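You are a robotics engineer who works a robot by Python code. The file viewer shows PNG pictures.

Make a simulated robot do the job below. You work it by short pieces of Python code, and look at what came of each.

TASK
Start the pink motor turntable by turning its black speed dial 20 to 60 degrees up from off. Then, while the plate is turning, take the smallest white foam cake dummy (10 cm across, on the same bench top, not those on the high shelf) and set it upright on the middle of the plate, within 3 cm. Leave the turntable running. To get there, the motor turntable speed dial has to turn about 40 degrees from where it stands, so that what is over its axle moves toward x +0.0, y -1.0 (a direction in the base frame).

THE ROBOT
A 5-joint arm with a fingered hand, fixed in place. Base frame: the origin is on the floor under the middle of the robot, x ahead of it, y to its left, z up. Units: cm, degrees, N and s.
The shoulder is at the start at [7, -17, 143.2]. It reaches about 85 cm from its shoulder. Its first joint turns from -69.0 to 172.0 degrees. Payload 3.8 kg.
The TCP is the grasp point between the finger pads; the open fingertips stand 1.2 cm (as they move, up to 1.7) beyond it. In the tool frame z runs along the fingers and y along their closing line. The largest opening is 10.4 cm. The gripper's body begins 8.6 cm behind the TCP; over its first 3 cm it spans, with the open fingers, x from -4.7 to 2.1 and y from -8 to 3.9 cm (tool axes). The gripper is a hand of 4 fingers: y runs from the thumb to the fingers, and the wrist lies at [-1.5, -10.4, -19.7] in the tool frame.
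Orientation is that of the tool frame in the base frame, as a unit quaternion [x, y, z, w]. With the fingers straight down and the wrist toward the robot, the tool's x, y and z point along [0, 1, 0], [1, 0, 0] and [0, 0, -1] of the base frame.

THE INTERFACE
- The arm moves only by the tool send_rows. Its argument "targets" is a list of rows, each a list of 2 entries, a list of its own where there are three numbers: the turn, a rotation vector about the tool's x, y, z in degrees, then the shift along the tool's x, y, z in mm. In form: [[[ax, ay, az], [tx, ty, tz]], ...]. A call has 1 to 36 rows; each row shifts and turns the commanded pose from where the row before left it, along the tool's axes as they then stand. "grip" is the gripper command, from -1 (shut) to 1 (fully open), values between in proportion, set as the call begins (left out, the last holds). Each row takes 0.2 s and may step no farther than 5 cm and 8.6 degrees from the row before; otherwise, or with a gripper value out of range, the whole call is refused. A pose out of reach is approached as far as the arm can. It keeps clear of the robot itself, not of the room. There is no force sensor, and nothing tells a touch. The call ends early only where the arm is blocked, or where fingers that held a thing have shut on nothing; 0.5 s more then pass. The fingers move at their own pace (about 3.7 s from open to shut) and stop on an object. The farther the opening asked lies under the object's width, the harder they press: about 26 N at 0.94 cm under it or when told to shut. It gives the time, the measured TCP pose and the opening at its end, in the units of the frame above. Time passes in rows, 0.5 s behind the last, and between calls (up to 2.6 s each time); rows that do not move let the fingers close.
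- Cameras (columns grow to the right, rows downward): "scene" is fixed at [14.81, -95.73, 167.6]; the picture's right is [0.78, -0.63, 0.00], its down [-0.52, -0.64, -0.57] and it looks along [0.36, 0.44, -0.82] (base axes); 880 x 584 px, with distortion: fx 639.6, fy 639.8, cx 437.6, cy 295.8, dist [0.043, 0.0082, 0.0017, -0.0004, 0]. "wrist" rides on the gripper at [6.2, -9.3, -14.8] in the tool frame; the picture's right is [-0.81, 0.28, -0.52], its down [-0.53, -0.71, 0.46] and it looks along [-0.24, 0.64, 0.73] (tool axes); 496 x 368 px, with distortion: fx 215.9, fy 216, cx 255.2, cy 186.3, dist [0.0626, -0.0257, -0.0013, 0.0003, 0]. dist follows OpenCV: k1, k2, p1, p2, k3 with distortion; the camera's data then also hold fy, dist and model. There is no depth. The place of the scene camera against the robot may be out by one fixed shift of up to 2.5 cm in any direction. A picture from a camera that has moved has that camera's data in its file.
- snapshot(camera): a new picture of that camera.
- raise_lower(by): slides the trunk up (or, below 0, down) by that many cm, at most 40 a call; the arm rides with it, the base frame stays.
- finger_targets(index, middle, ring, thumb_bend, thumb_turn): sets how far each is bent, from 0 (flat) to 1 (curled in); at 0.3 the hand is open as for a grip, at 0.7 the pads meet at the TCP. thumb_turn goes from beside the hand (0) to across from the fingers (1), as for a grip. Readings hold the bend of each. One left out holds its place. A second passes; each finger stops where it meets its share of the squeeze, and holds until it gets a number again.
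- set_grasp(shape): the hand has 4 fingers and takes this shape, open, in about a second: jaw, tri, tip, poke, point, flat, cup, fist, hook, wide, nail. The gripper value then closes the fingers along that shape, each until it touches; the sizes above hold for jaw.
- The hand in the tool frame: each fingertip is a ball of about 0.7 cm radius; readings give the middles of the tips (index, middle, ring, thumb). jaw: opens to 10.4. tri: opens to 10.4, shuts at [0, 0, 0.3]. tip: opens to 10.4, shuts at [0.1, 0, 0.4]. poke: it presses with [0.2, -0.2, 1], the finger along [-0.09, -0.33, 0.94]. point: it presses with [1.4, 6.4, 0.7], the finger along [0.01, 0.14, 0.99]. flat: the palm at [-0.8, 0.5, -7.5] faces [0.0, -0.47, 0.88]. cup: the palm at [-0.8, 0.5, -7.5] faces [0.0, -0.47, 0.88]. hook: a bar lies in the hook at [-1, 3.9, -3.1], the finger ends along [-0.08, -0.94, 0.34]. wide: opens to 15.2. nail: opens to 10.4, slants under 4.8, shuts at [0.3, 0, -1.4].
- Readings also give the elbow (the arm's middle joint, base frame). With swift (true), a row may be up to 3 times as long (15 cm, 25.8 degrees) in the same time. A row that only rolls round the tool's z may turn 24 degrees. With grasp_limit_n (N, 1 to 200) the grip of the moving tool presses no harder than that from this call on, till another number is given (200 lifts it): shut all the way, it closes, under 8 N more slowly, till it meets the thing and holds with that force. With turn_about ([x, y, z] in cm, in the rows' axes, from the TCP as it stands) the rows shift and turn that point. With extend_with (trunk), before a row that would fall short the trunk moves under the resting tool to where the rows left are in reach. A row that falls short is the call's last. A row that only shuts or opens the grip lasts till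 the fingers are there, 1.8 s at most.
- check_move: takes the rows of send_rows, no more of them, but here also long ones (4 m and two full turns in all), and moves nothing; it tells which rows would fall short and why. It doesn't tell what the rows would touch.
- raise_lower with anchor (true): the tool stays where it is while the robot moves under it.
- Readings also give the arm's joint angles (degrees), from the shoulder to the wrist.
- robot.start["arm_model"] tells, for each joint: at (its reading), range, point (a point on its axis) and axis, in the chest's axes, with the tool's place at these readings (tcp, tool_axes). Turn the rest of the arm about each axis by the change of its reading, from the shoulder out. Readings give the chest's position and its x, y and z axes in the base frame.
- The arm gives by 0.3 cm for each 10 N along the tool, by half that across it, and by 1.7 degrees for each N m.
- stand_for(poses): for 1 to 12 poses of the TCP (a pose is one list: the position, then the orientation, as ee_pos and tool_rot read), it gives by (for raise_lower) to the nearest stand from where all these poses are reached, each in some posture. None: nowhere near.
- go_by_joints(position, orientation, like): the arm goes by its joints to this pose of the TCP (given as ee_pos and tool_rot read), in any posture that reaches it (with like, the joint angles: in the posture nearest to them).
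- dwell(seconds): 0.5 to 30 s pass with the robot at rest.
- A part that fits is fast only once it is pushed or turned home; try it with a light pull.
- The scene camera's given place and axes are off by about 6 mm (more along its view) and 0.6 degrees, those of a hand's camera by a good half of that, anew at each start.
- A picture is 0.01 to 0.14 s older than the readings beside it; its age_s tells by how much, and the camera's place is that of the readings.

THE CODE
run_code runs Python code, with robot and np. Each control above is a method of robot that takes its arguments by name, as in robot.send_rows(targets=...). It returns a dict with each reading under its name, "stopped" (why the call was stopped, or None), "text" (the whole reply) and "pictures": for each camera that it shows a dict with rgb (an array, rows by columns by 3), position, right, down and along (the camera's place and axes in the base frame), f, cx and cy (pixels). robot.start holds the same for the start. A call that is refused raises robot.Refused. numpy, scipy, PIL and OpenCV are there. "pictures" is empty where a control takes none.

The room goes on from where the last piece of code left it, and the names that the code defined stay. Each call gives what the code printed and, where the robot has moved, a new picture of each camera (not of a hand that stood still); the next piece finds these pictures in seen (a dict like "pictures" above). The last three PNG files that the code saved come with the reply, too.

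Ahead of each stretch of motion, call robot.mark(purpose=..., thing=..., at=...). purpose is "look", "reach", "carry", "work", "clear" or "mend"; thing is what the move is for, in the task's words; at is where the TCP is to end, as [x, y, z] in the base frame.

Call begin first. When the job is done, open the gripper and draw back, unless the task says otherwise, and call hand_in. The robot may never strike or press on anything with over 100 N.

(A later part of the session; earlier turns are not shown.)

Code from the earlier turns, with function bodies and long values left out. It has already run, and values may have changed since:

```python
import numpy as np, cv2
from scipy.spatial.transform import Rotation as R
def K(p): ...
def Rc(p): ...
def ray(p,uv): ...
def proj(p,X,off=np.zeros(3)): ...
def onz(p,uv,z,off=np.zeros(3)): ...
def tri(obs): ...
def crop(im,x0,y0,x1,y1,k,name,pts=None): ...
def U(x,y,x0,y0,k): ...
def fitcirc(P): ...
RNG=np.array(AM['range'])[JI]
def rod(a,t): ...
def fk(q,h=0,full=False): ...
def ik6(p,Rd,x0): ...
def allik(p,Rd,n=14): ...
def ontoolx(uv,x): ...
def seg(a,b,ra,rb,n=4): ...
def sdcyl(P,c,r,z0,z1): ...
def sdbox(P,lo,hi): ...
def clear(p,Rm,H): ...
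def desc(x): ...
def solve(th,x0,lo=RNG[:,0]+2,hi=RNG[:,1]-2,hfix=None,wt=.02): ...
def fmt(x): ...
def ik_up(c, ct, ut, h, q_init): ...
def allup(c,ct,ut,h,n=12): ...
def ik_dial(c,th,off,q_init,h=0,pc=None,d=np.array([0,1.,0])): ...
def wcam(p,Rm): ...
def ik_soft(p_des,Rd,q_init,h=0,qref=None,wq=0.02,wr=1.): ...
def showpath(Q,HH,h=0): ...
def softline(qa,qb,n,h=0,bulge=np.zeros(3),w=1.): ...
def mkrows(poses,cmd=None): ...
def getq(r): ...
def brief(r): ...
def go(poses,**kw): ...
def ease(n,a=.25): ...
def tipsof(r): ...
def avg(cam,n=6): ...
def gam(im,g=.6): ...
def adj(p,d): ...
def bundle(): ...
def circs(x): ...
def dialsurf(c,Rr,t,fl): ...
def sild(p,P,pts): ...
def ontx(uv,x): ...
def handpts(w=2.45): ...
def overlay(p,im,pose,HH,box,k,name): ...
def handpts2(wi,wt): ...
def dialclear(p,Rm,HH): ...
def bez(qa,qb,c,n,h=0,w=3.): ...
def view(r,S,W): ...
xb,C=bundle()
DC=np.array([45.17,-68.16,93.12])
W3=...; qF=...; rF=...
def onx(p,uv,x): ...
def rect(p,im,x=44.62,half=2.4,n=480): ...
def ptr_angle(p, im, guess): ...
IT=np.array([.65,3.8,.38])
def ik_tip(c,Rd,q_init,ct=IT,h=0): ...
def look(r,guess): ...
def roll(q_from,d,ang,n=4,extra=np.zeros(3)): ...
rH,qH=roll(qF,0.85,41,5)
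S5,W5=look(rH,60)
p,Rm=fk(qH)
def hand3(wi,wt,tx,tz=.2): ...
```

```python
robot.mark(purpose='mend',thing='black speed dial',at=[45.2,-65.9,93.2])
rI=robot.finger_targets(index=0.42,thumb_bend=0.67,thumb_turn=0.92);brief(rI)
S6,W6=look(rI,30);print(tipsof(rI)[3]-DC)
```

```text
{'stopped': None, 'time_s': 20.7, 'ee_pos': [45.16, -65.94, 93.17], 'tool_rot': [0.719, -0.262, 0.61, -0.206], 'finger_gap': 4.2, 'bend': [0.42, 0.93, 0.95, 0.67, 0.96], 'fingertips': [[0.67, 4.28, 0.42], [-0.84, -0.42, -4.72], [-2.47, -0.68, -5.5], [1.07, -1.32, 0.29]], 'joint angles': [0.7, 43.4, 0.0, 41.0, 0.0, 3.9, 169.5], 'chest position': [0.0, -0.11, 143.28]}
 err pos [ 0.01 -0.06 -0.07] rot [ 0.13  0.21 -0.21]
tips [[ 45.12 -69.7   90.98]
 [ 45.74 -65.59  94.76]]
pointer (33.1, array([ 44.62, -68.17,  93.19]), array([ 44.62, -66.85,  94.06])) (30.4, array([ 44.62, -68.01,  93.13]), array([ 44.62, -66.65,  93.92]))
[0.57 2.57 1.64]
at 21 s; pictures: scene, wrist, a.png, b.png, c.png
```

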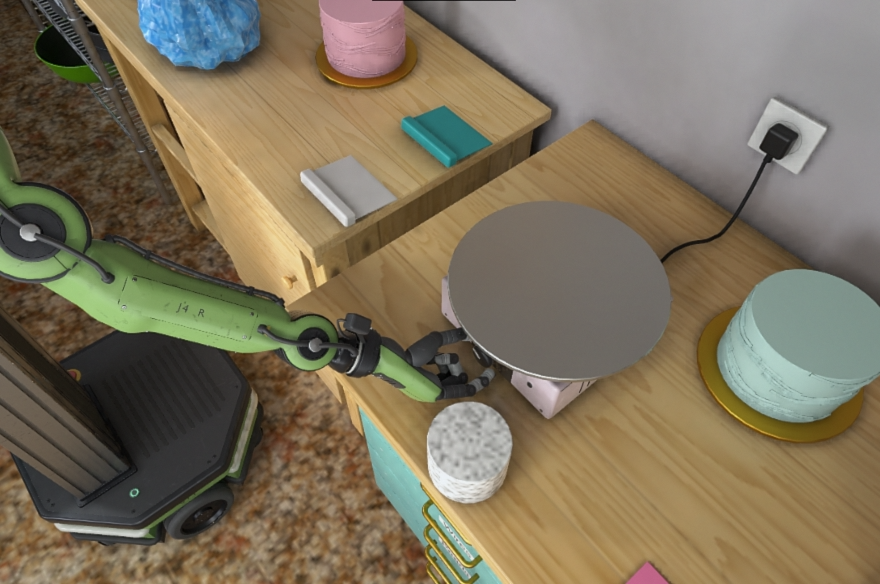

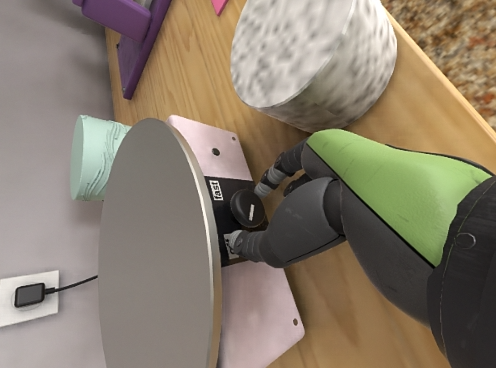

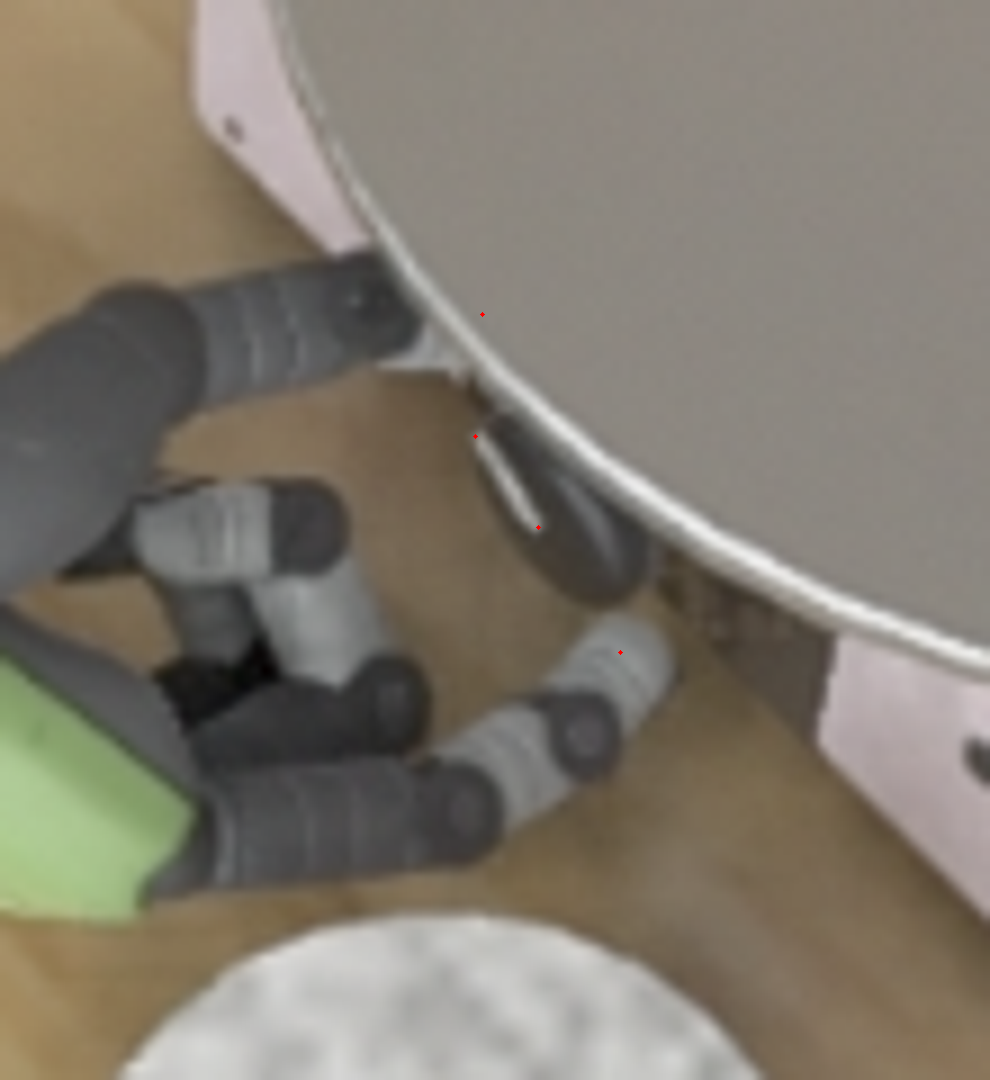

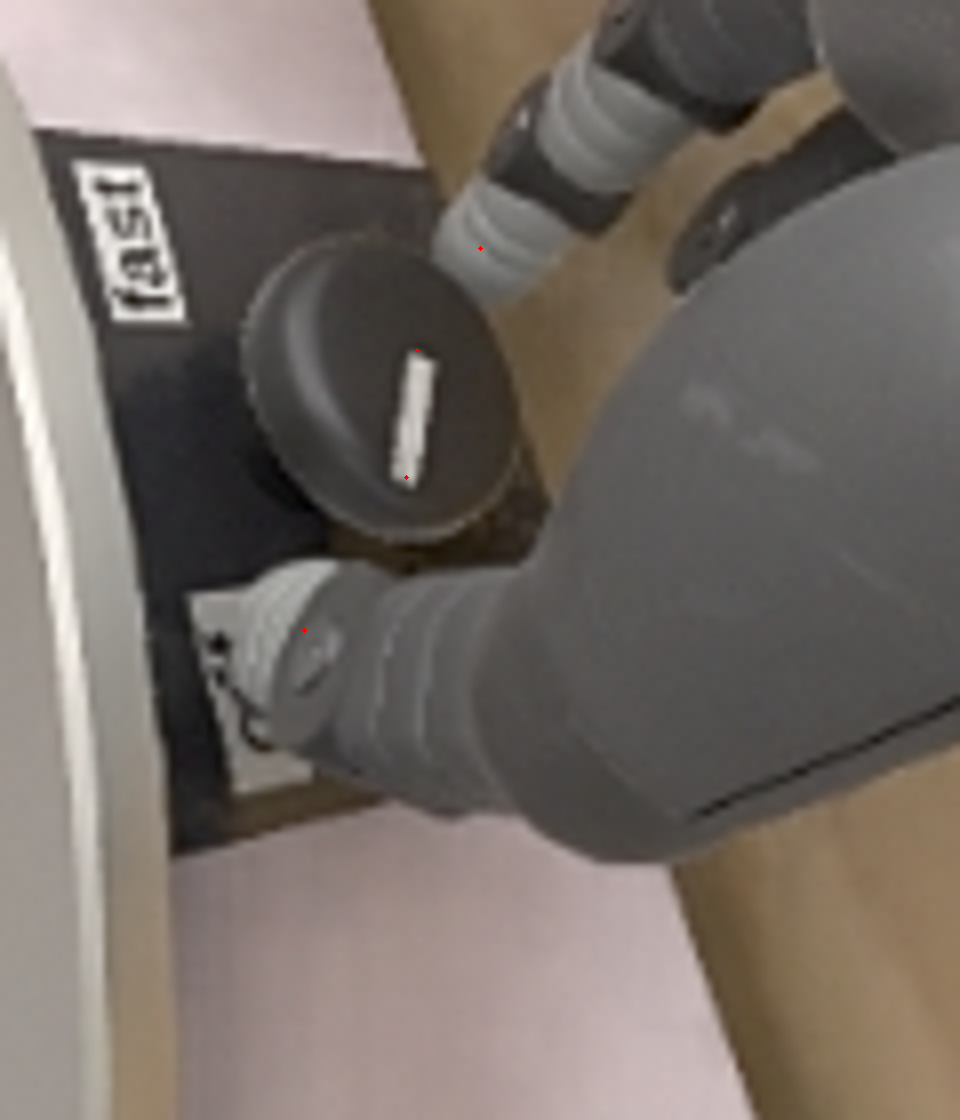

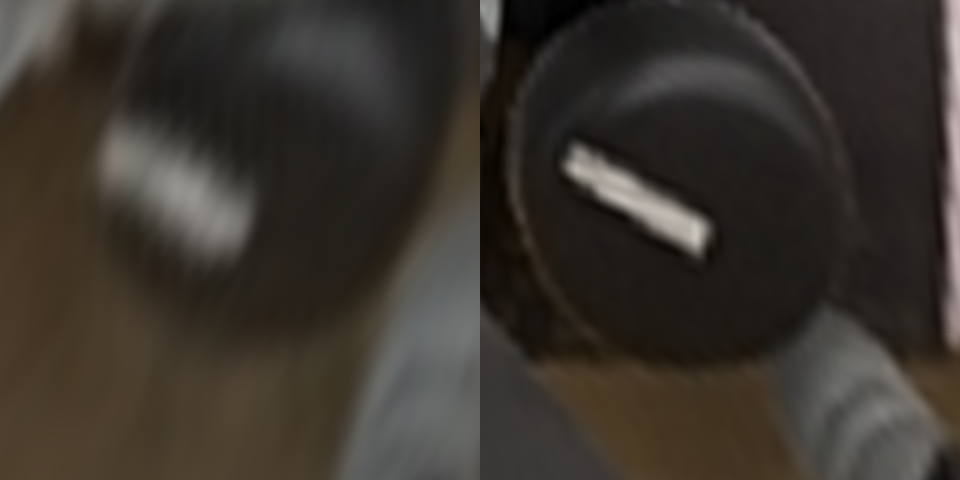

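```python
robot.mark(purpose='work',thing='black speed dial',at=[44.9,-66.4,93.8])
r,qI=roll(qH,0,41,2,extra=np.array([-.3,0,0]))
rJ=robot.finger_targets(thumb_bend=0.80,thumb_turn=0.885);brief(rJ)
S7,W7=look(rJ,45);print(tipsof(rJ)[3]-DC)
```

```text
q[ -0.  44.  42.   4. 170.   0.] th 38 off -7 z[ 0.99 -0.02 -0.17] tilt 10 cl[1.2 1.9 1.7 1. ]
{'stopped': None, 'time_s': 21.9, 'ee_pos': [44.8, -65.75, 93.23], 'tool_rot': [0.719, -0.261, 0.61, -0.207], 'finger_gap': 4.19, 'bend': [0.42, 0.93, 0.95, 0.67, 0.96], 'fingertips': [[0.67, 4.28, 0.42], [-0.84, -0.42, -4.72], [-2.47, -0.68, -5.5], [1.07, -1.32, 0.29]], 'joint angles': [-0.3, 43.8, 0.0, 42.0, 0.0, 3.6, 170.3], 'chest position': [0.0, -0.11, 143.28]}
 err pos [-0.04  0.14 -0.02] rot [ 0.    0.07 -0.18]
{'stopped': None, 'time_s': 23.2, 'ee_pos': [44.99, -65.47, 93.73], 'tool_rot': [0.719, -0.257, 0.612, -0.208], 'finger_gap': 2.77, 'bend': [0.41, 0.93, 0.95, 0.77, 0.96], 'fingertips': [[0.58, 4.35, 0.44], [-0.84, -0.42, -4.72], [-2.47, -0.68, -5.5], [1.26, 0.23, -0.03]], 'joint angles': [-0.1, 43.8, 0.0, 42.2, 0.0, 3.8, 170.1], 'chest position': [-0.16, 0.43, 143.24]}
 err pos [0.15 0.42 0.48] rot [-0.26 -0.22  0.17]
tips [[ 44.99 -69.24  91.44]
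 [ 45.08 -66.44  94.57]]
pointer (133.9, array([ 44.62, -64.93,  93.38]), array([ 44.62, -70.48,  99.15])) (33.1, array([ 44.62, -68.25,  92.83]), array([ 44.62, -66.94,  93.68]))
[-0.09  1.72  1.45]
at 23 s; pictures: scene, wrist, a.png, b.png, c.png
```

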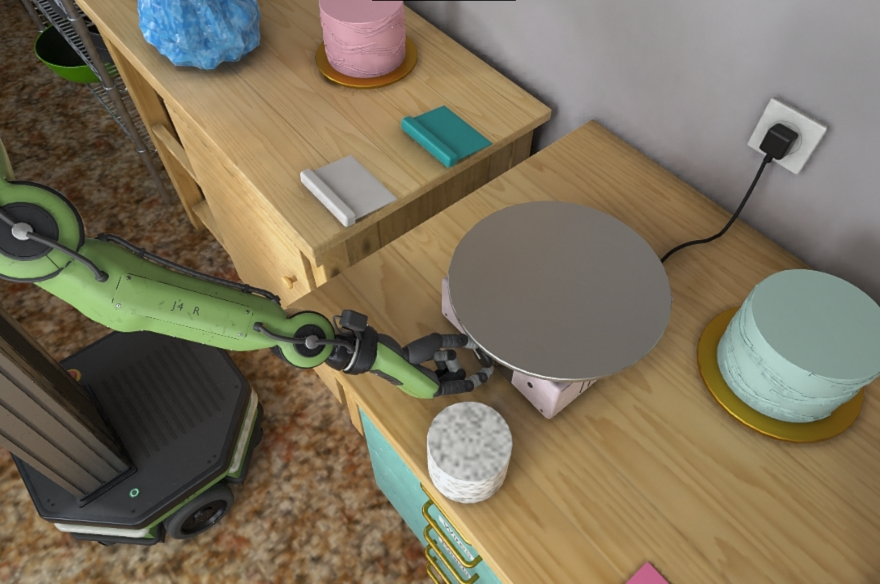

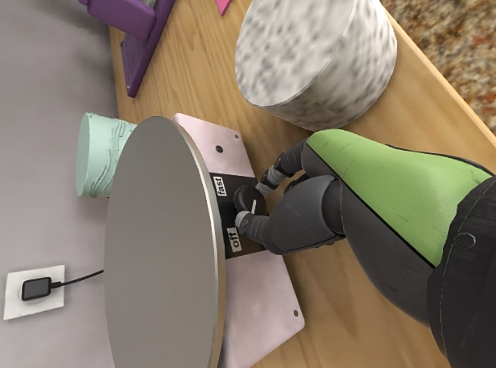

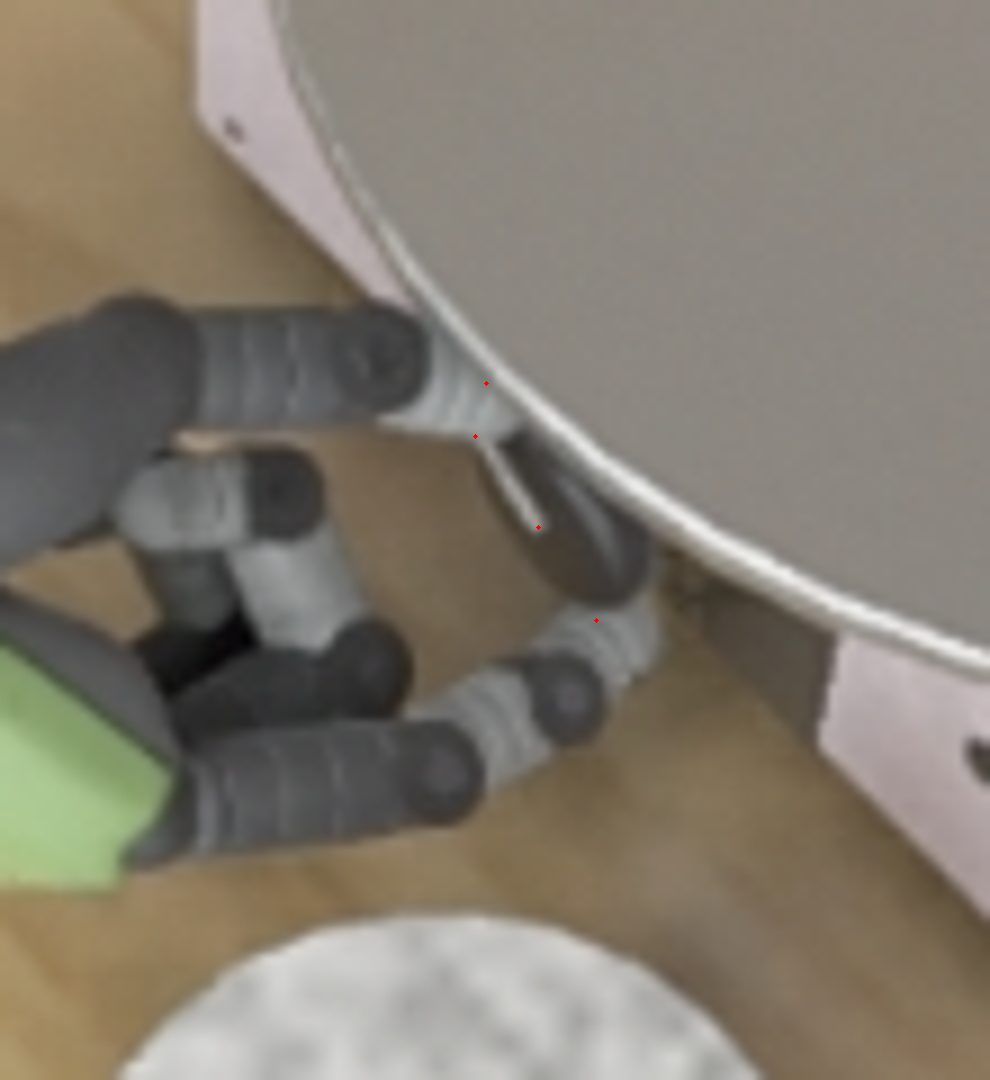

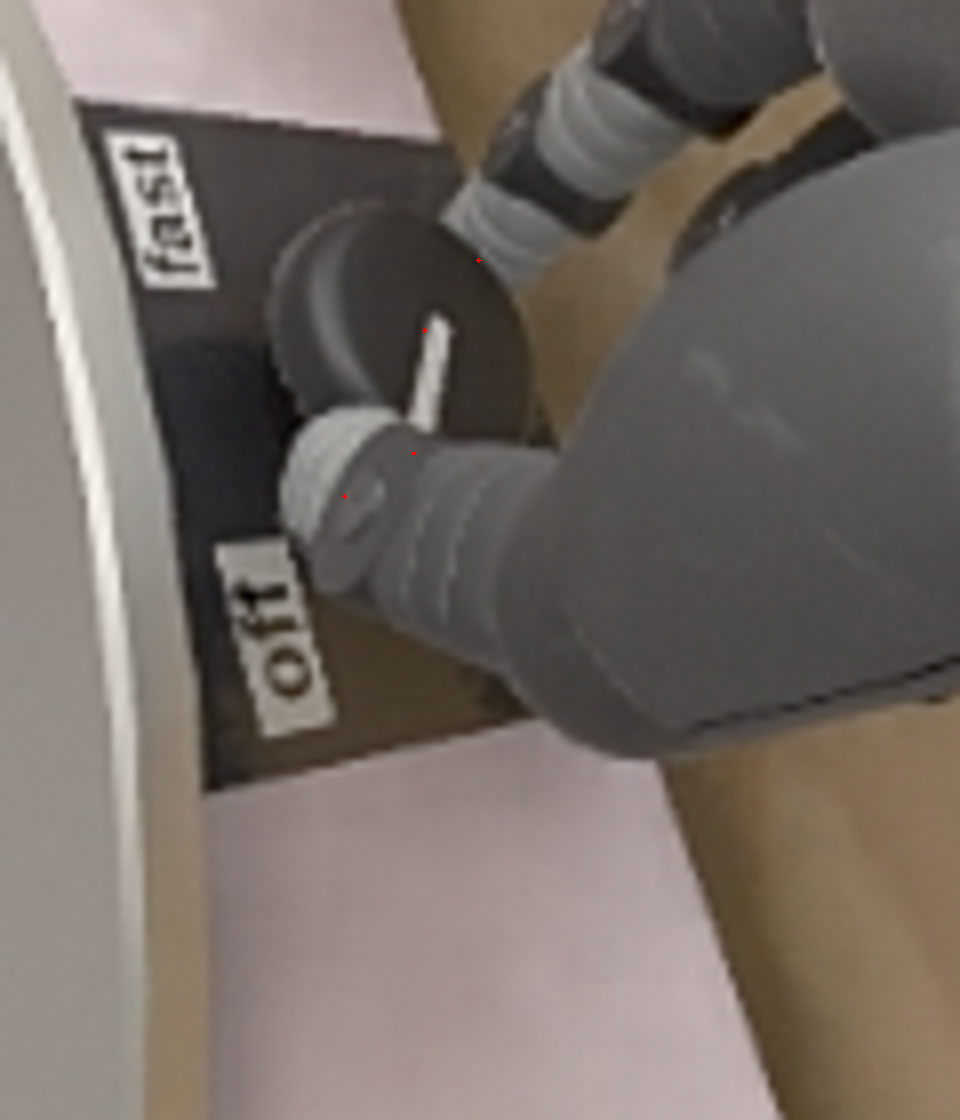

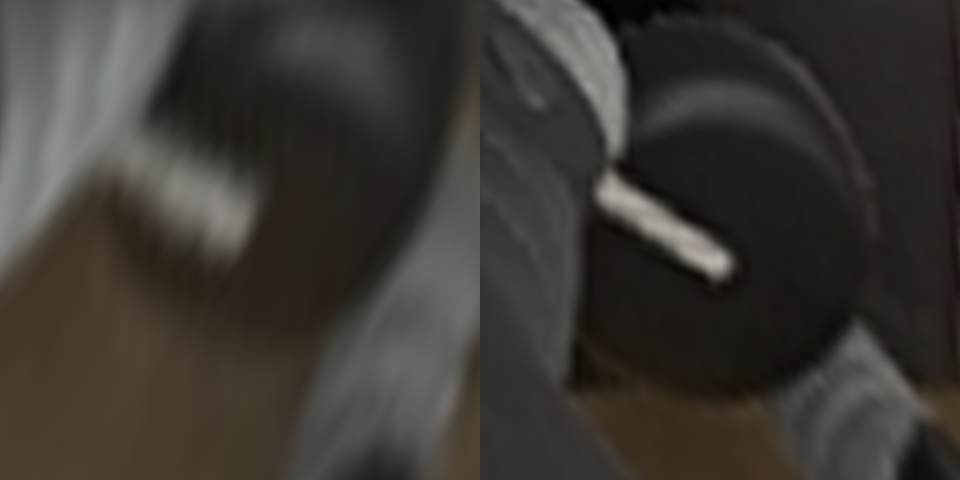

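```python
rK=robot.finger_targets(index=0.35,thumb_bend=0.80,thumb_turn=0.80);brief(rK)
S8,W8=look(rK,55);print(tipsof(rK)[3]-DC)
```

```text
{'stopped': None, 'time_s': 24.5, 'ee_pos': [45.36, -65.46, 93.9], 'tool_rot': [0.719, -0.254, 0.613, -0.209], 'finger_gap': 3.04, 'bend': [0.36, 0.93, 0.95, 0.78, 0.93], 'fingertips': [[0.62, 5.19, 0.47], [-0.84, -0.42, -4.72], [-2.47, -0.68, -5.5], [1.23, 0.73, -0.58]], 'joint angles': [0.1, 43.8, 0.0, 42.2, 0.0, 3.8, 169.9], 'chest position': [-0.18, 0.47, 143.17]}
 err pos [0.52 0.43 0.65] rot [-0.41 -0.41  0.46]
tips [[ 45.33 -69.92  91.13]
 [ 44.86 -66.79  94.5 ]]
pointer (164.6, array([ 44.62, -65.26,  93.56]), array([ 44.62, -68.83,  94.55])) (28.6, array([ 44.62, -68.6 ,  93.06]), array([ 44.62, -67.43,  93.69]))
[-0.31  1.37  1.38]
at 24 s; pictures: scene, wrist, a.png, b.png, c.png
```

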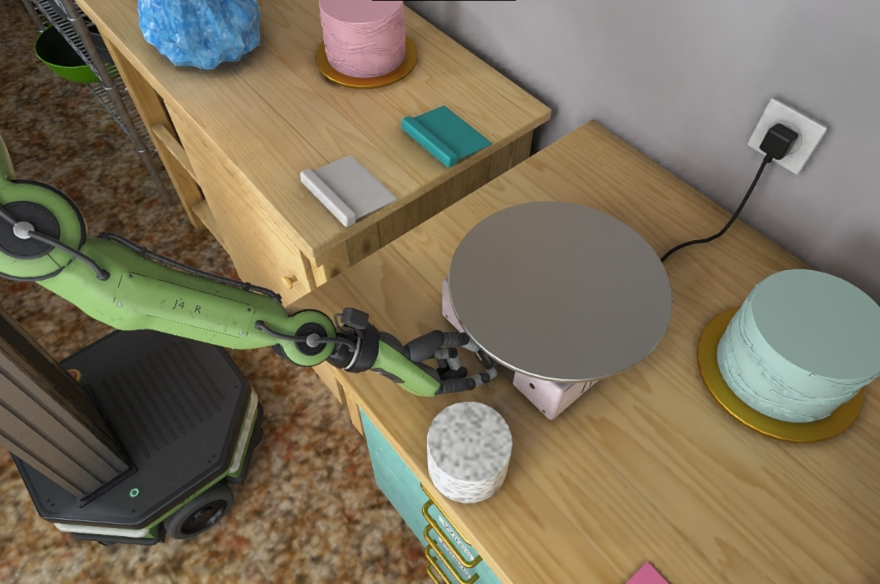

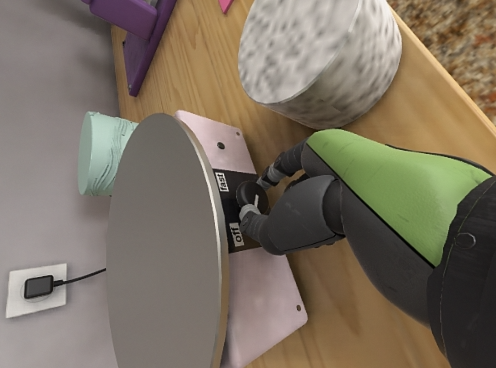

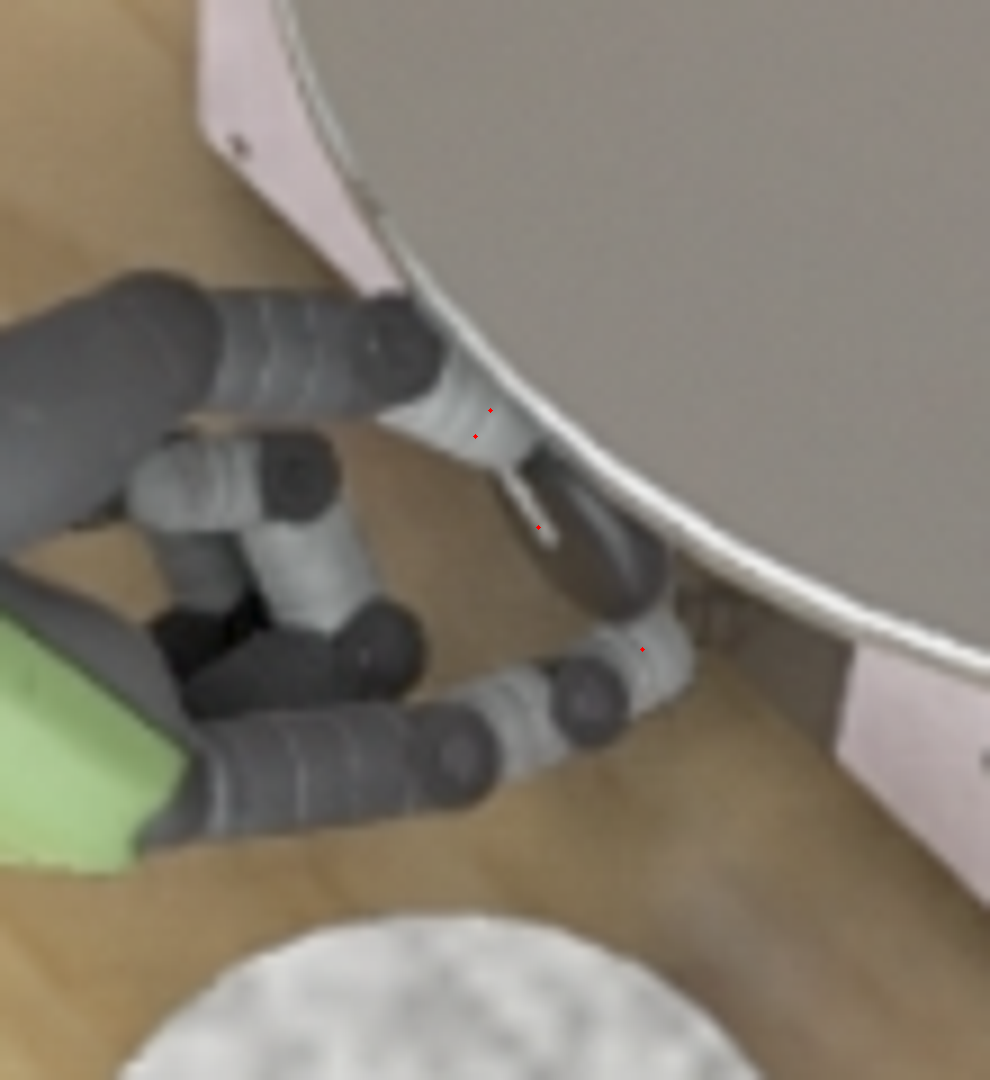

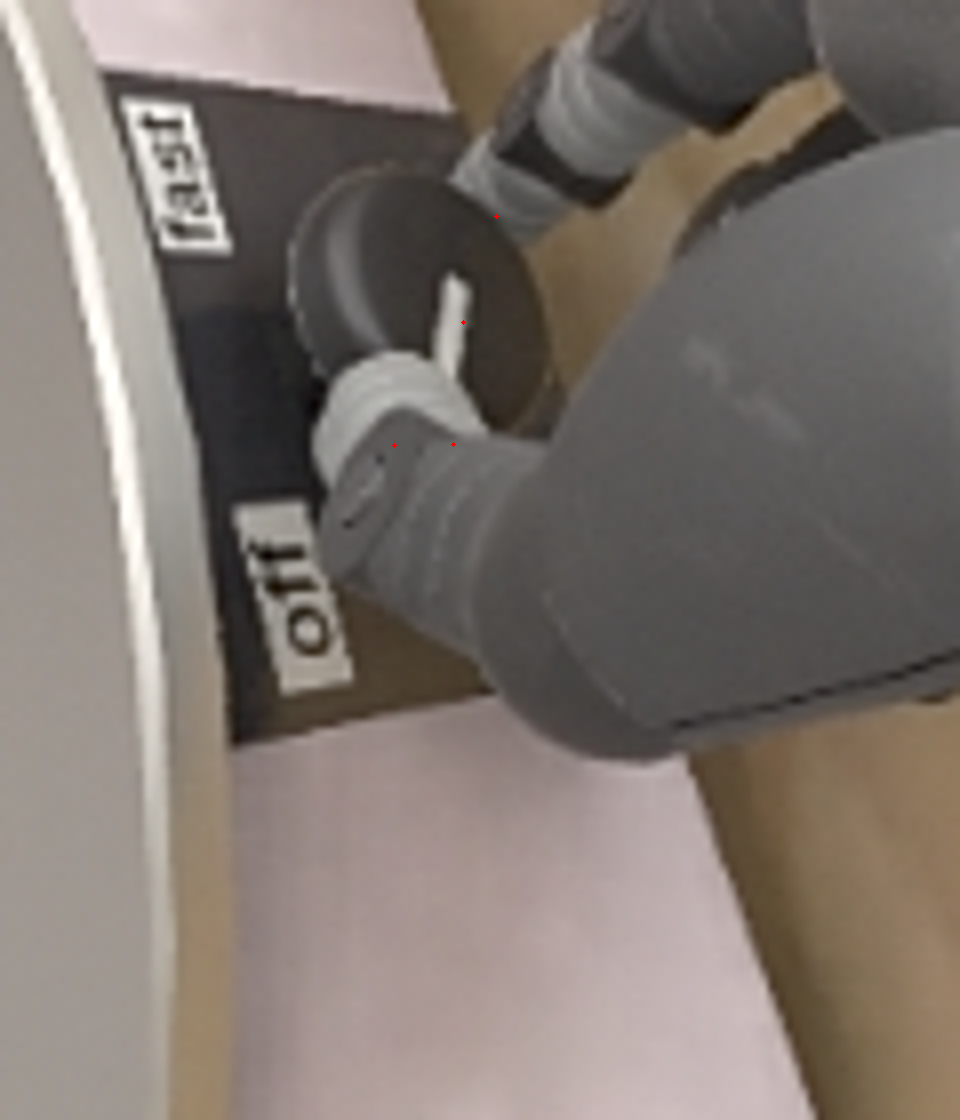

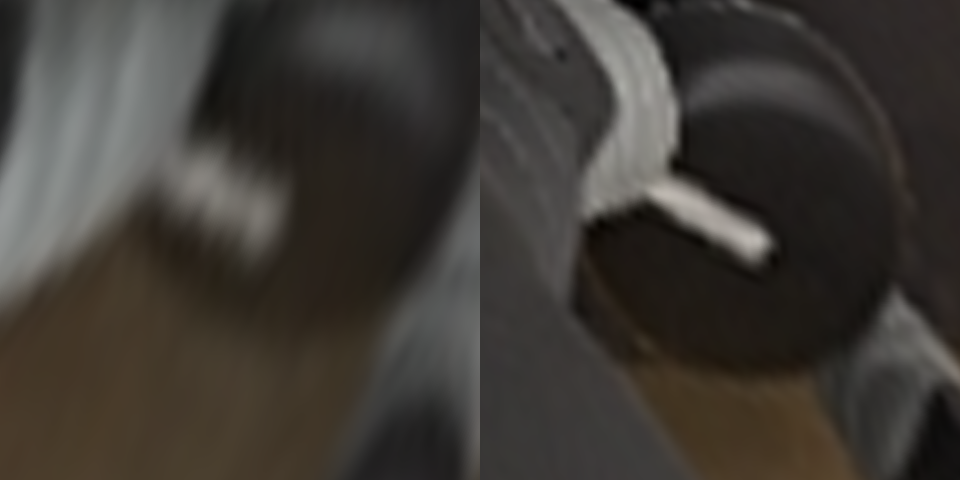

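```python
p,Rm=fk(qI)
rL,qL=roll(qI,0,41,4,extra=Rm@np.array([1.05,-.3,0])+[.15,0,0])
S9,W9=look(rL,55);print(tipsof(rL)[3]-DC)
```

```text
q[ -1.  45.  43.   3. 170.   0.] th 38 off -7 z[ 0.99 -0.02 -0.17] tilt 10 cl[2.2 1.5 0.7 0.7]
{'stopped': None, 'time_s': 25.8, 'ee_pos': [45.06, -66.25, 94.29], 'tool_rot': [0.719, -0.257, 0.612, -0.207], 'finger_gap': 3.66, 'bend': [0.35, 0.93, 0.95, 0.81, 0.84], 'fingertips': [[0.62, 5.19, 0.47], [-0.84, -0.42, -4.72], [-2.47, -0.68, -5.5], [2.33, 0.49, -0.51]], 'joint angles': [-1.0, 44.8, 0.0, 43.9, 0.0, 2.6, 171.2], 'chest position': [-0.07, -0.11, 143.14]}
 err pos [-0.08  0.04  0.09] rot [ 0.37 -0.18 -0.09]
tips [[ 44.99 -70.7   91.52]
 [ 44.78 -68.08  95.88]]
pointer (179.5, array([ 44.62, -66.46,  94.68]), array([ 44.62, -69.2 ,  94.7 ])) (72.1, array([ 44.62, -68.57,  93.2 ]), array([ 44.62, -67.71,  95.88]))
[-0.39  0.08  2.76]
at 26 s; pictures: scene, wrist, a.png, b.png, c.png
```

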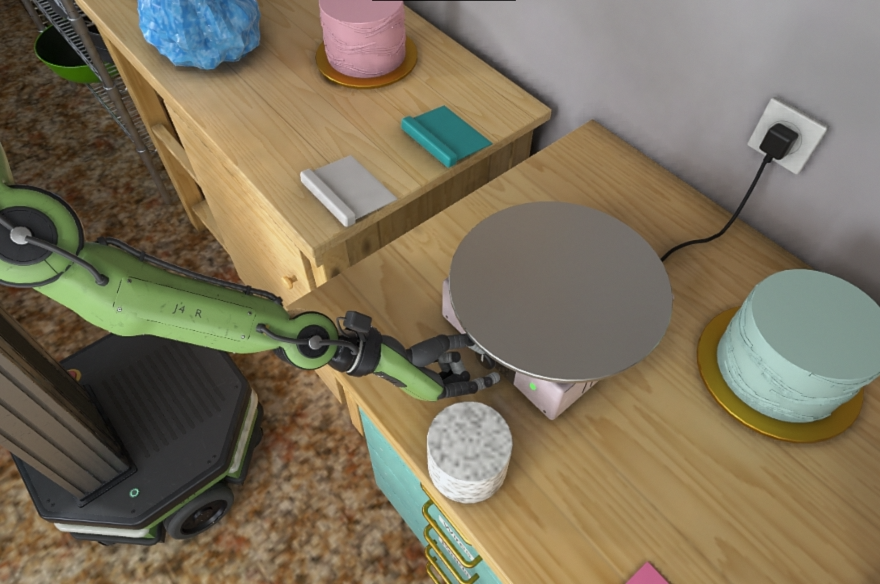

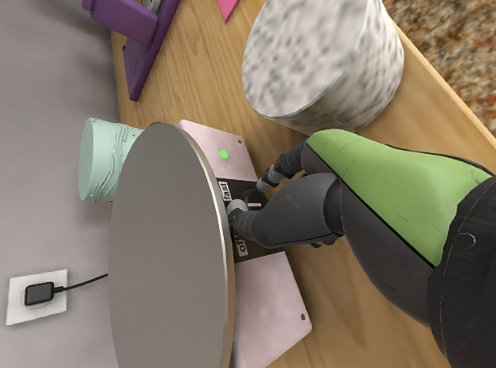

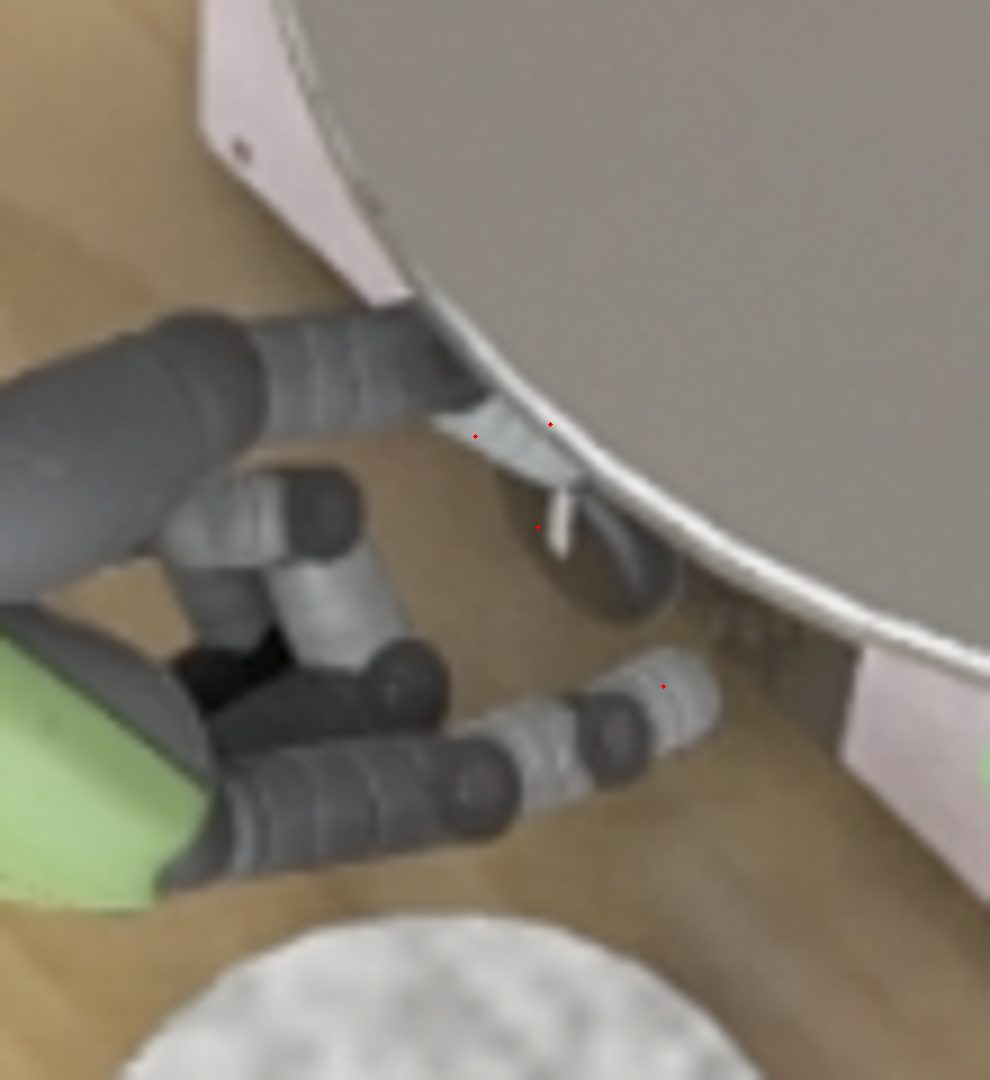

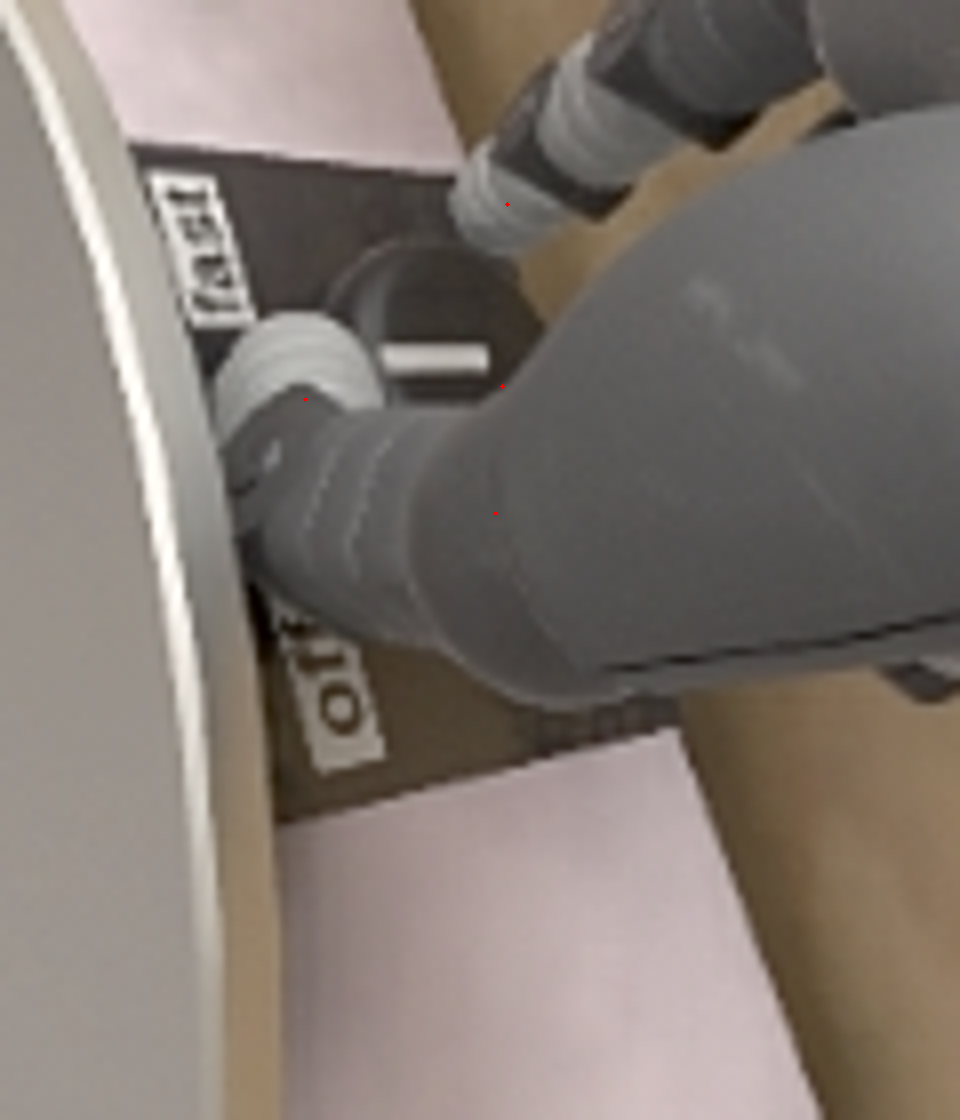

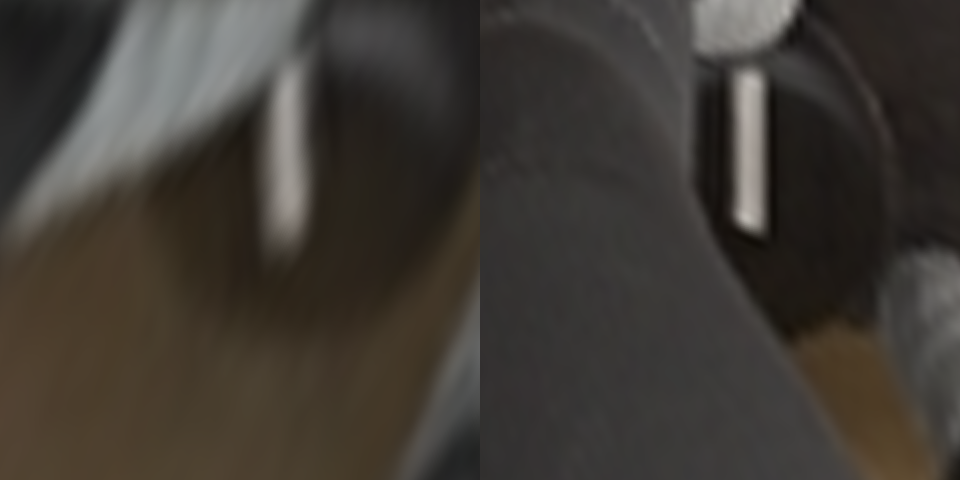

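```python
a=onz(C['S'],U(538,526,420,300,9),93.13);b=onz(C['S'],U(560,552,420,300,9),93.13);print('dial shift',b-a)
a=onz(C['S'],U(232,127,420,300,9),90.1);b=onz(C['S'],U(241,150,420,300,9),90.1);print('screw shift',b-a)
cw=adj(W9,xb[6:12]);A,B=onx(cw,U(487,359,200,160,8),44.62),onx(cw,U(385,357,200,160,8),44.62);print(A,B,np.degrees(np.arctan2(B[2]-A[2],B[1]-A[1])))
print('IP',tri([(C['S'],U(450,360,420,300,9)),(cw,U(300,480,200,160,8))]))
crop(S9['rgb'],430,190,690,430,5,'a.png')
```

```text
dial shift [-0.04 -0.53  0.  ]
screw shift [-0.17 -0.43  0.  ]
[ 44.62 -68.43  93.24] [ 44.62 -68.46  94.77] 91.04364453380697
IP (array([ 43.83, -66.89,  97.09]), [array([-0. ,  0.2]), array([-0.2,  0.2])])
at 26 s; pictures: a.png
```

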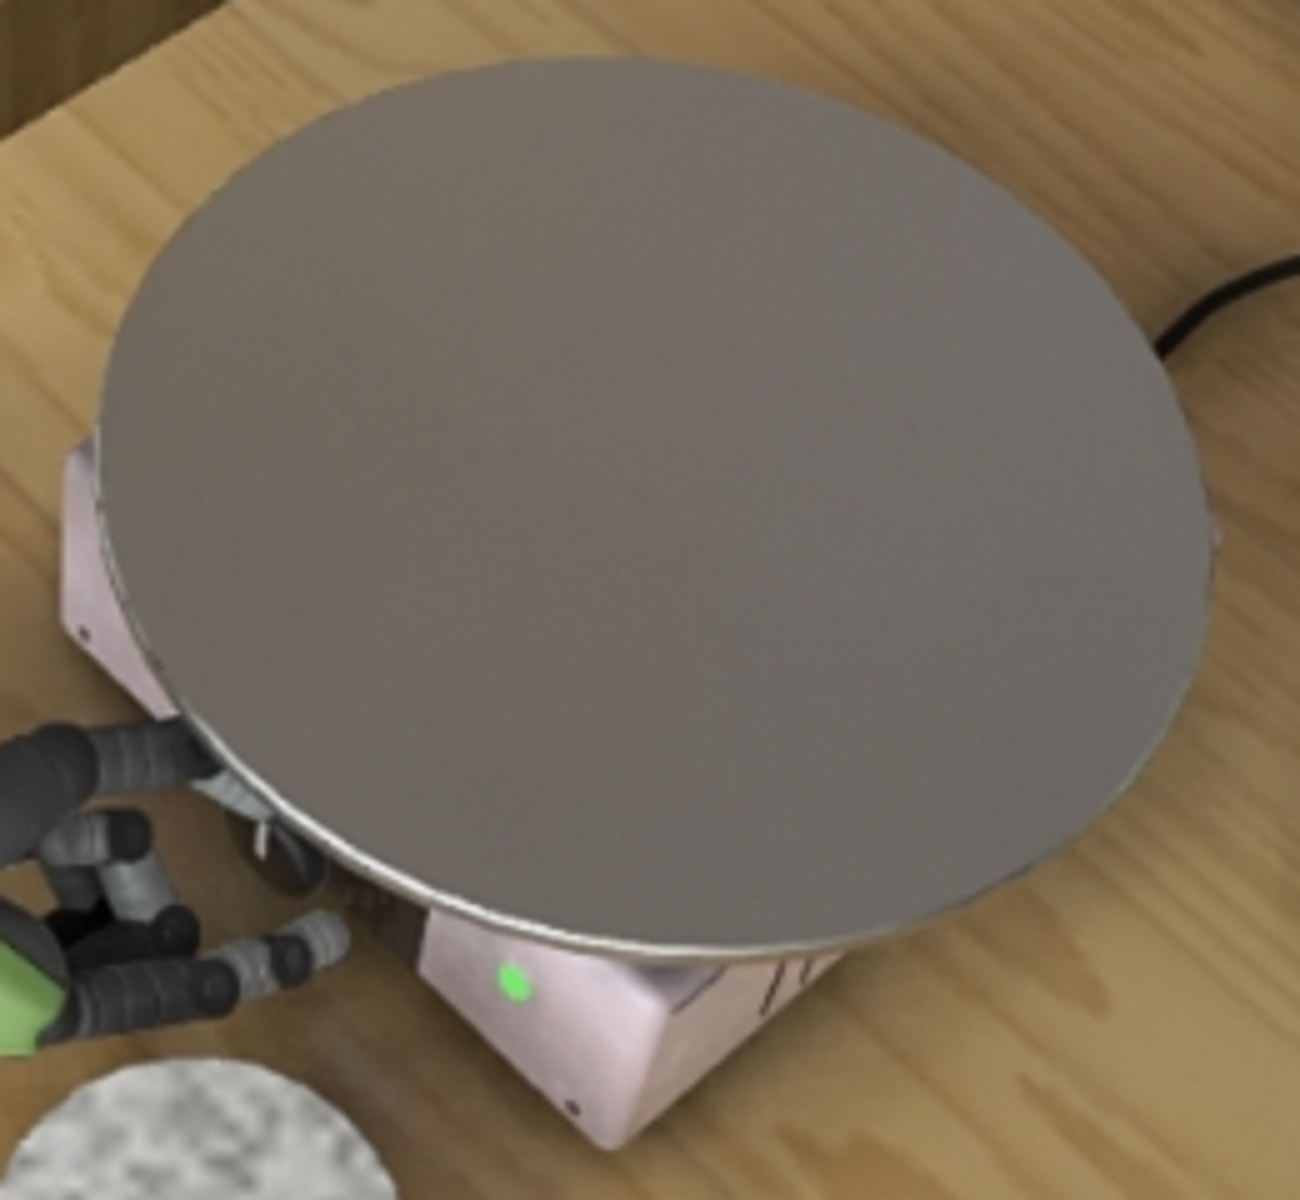

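```python
DC=np.array([45.15,-68.6,93.13]);TT=np.array([2.33,.49,-.51])
def arc(q_from,wps):
    p,Rm=fk(q_from);Q=[ik_tip(DC+[dx,r*np.cos(np.radians(a)),r*np.sin(np.radians(a))],Rm,np.clip(q_from,RNG[:,0]+1.6,RNG[:,1]-1.6),ct=TT) for dx,r,a in wps]
    print('from',p+Rm@TT-DC,[clear(*fk(q),hand3(5.19,-.49,2.33,-.5)).round(1) for q in Q]);return Q
Q=arc(qL,[(-.2,2.5,78),(-.05,2.15,76),(0,2.02,72),(0,2.0,67),(0,2.0,63)])
robot.mark(purpose='work',thing='black speed dial',at=fk(Q[-1])[0].round(1).tolist())
rM=go([fk(q) for q in Q]);qM=Q[-1]
S10,W10=look(rM,75);print(tipsof(rM)[3]-DC)
```

```text
from [-0.28  0.49  2.66] [array([2. , 1.6, 0.5, 1.2]), array([1.6, 1.6, 0.7, 1.1]), array([1.4, 1.7, 0.9, 1. ]), array([1.4, 1.9, 0.9, 1. ]), array([1.3, 2. , 1. , 1. ])]
{'stopped': None, 'time_s': 27.5, 'ee_pos': [45.69, -65.71, 93.89], 'tool_rot': [0.721, -0.251, 0.613, -0.204], 'finger_gap': 3.36, 'bend': [0.35, 0.93, 0.95, 0.81, 0.84], 'fingertips': [[0.64, 5.23, 0.4], [-0.84, -0.42, -4.72], [-2.47, -0.68, -5.5], [2.41, 0.91, -0.88]], 'joint angles': [1.4, 43.5, 0.0, 40.7, 0.0, 4.3, 168.4], 'chest position': [-0.1, 0.21, 143.31]}
 err pos [0.27 0.17 0.58] rot [-0.37 -0.17  0.24]
tips [[ 45.58 -70.24  91.18]
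 [ 45.02 -67.89  95.37]]
pointer (174.5, array([ 44.62, -66.26,  94.47]), array([ 44.62, -69.19,  94.76])) (84.0, array([ 44.62, -68.45,  93.05]), array([ 44.62, -68.15,  95.92]))
[-0.13  0.71  2.24]
at 28 s; pictures: scene, wrist, a.png, b.png, c.png
```

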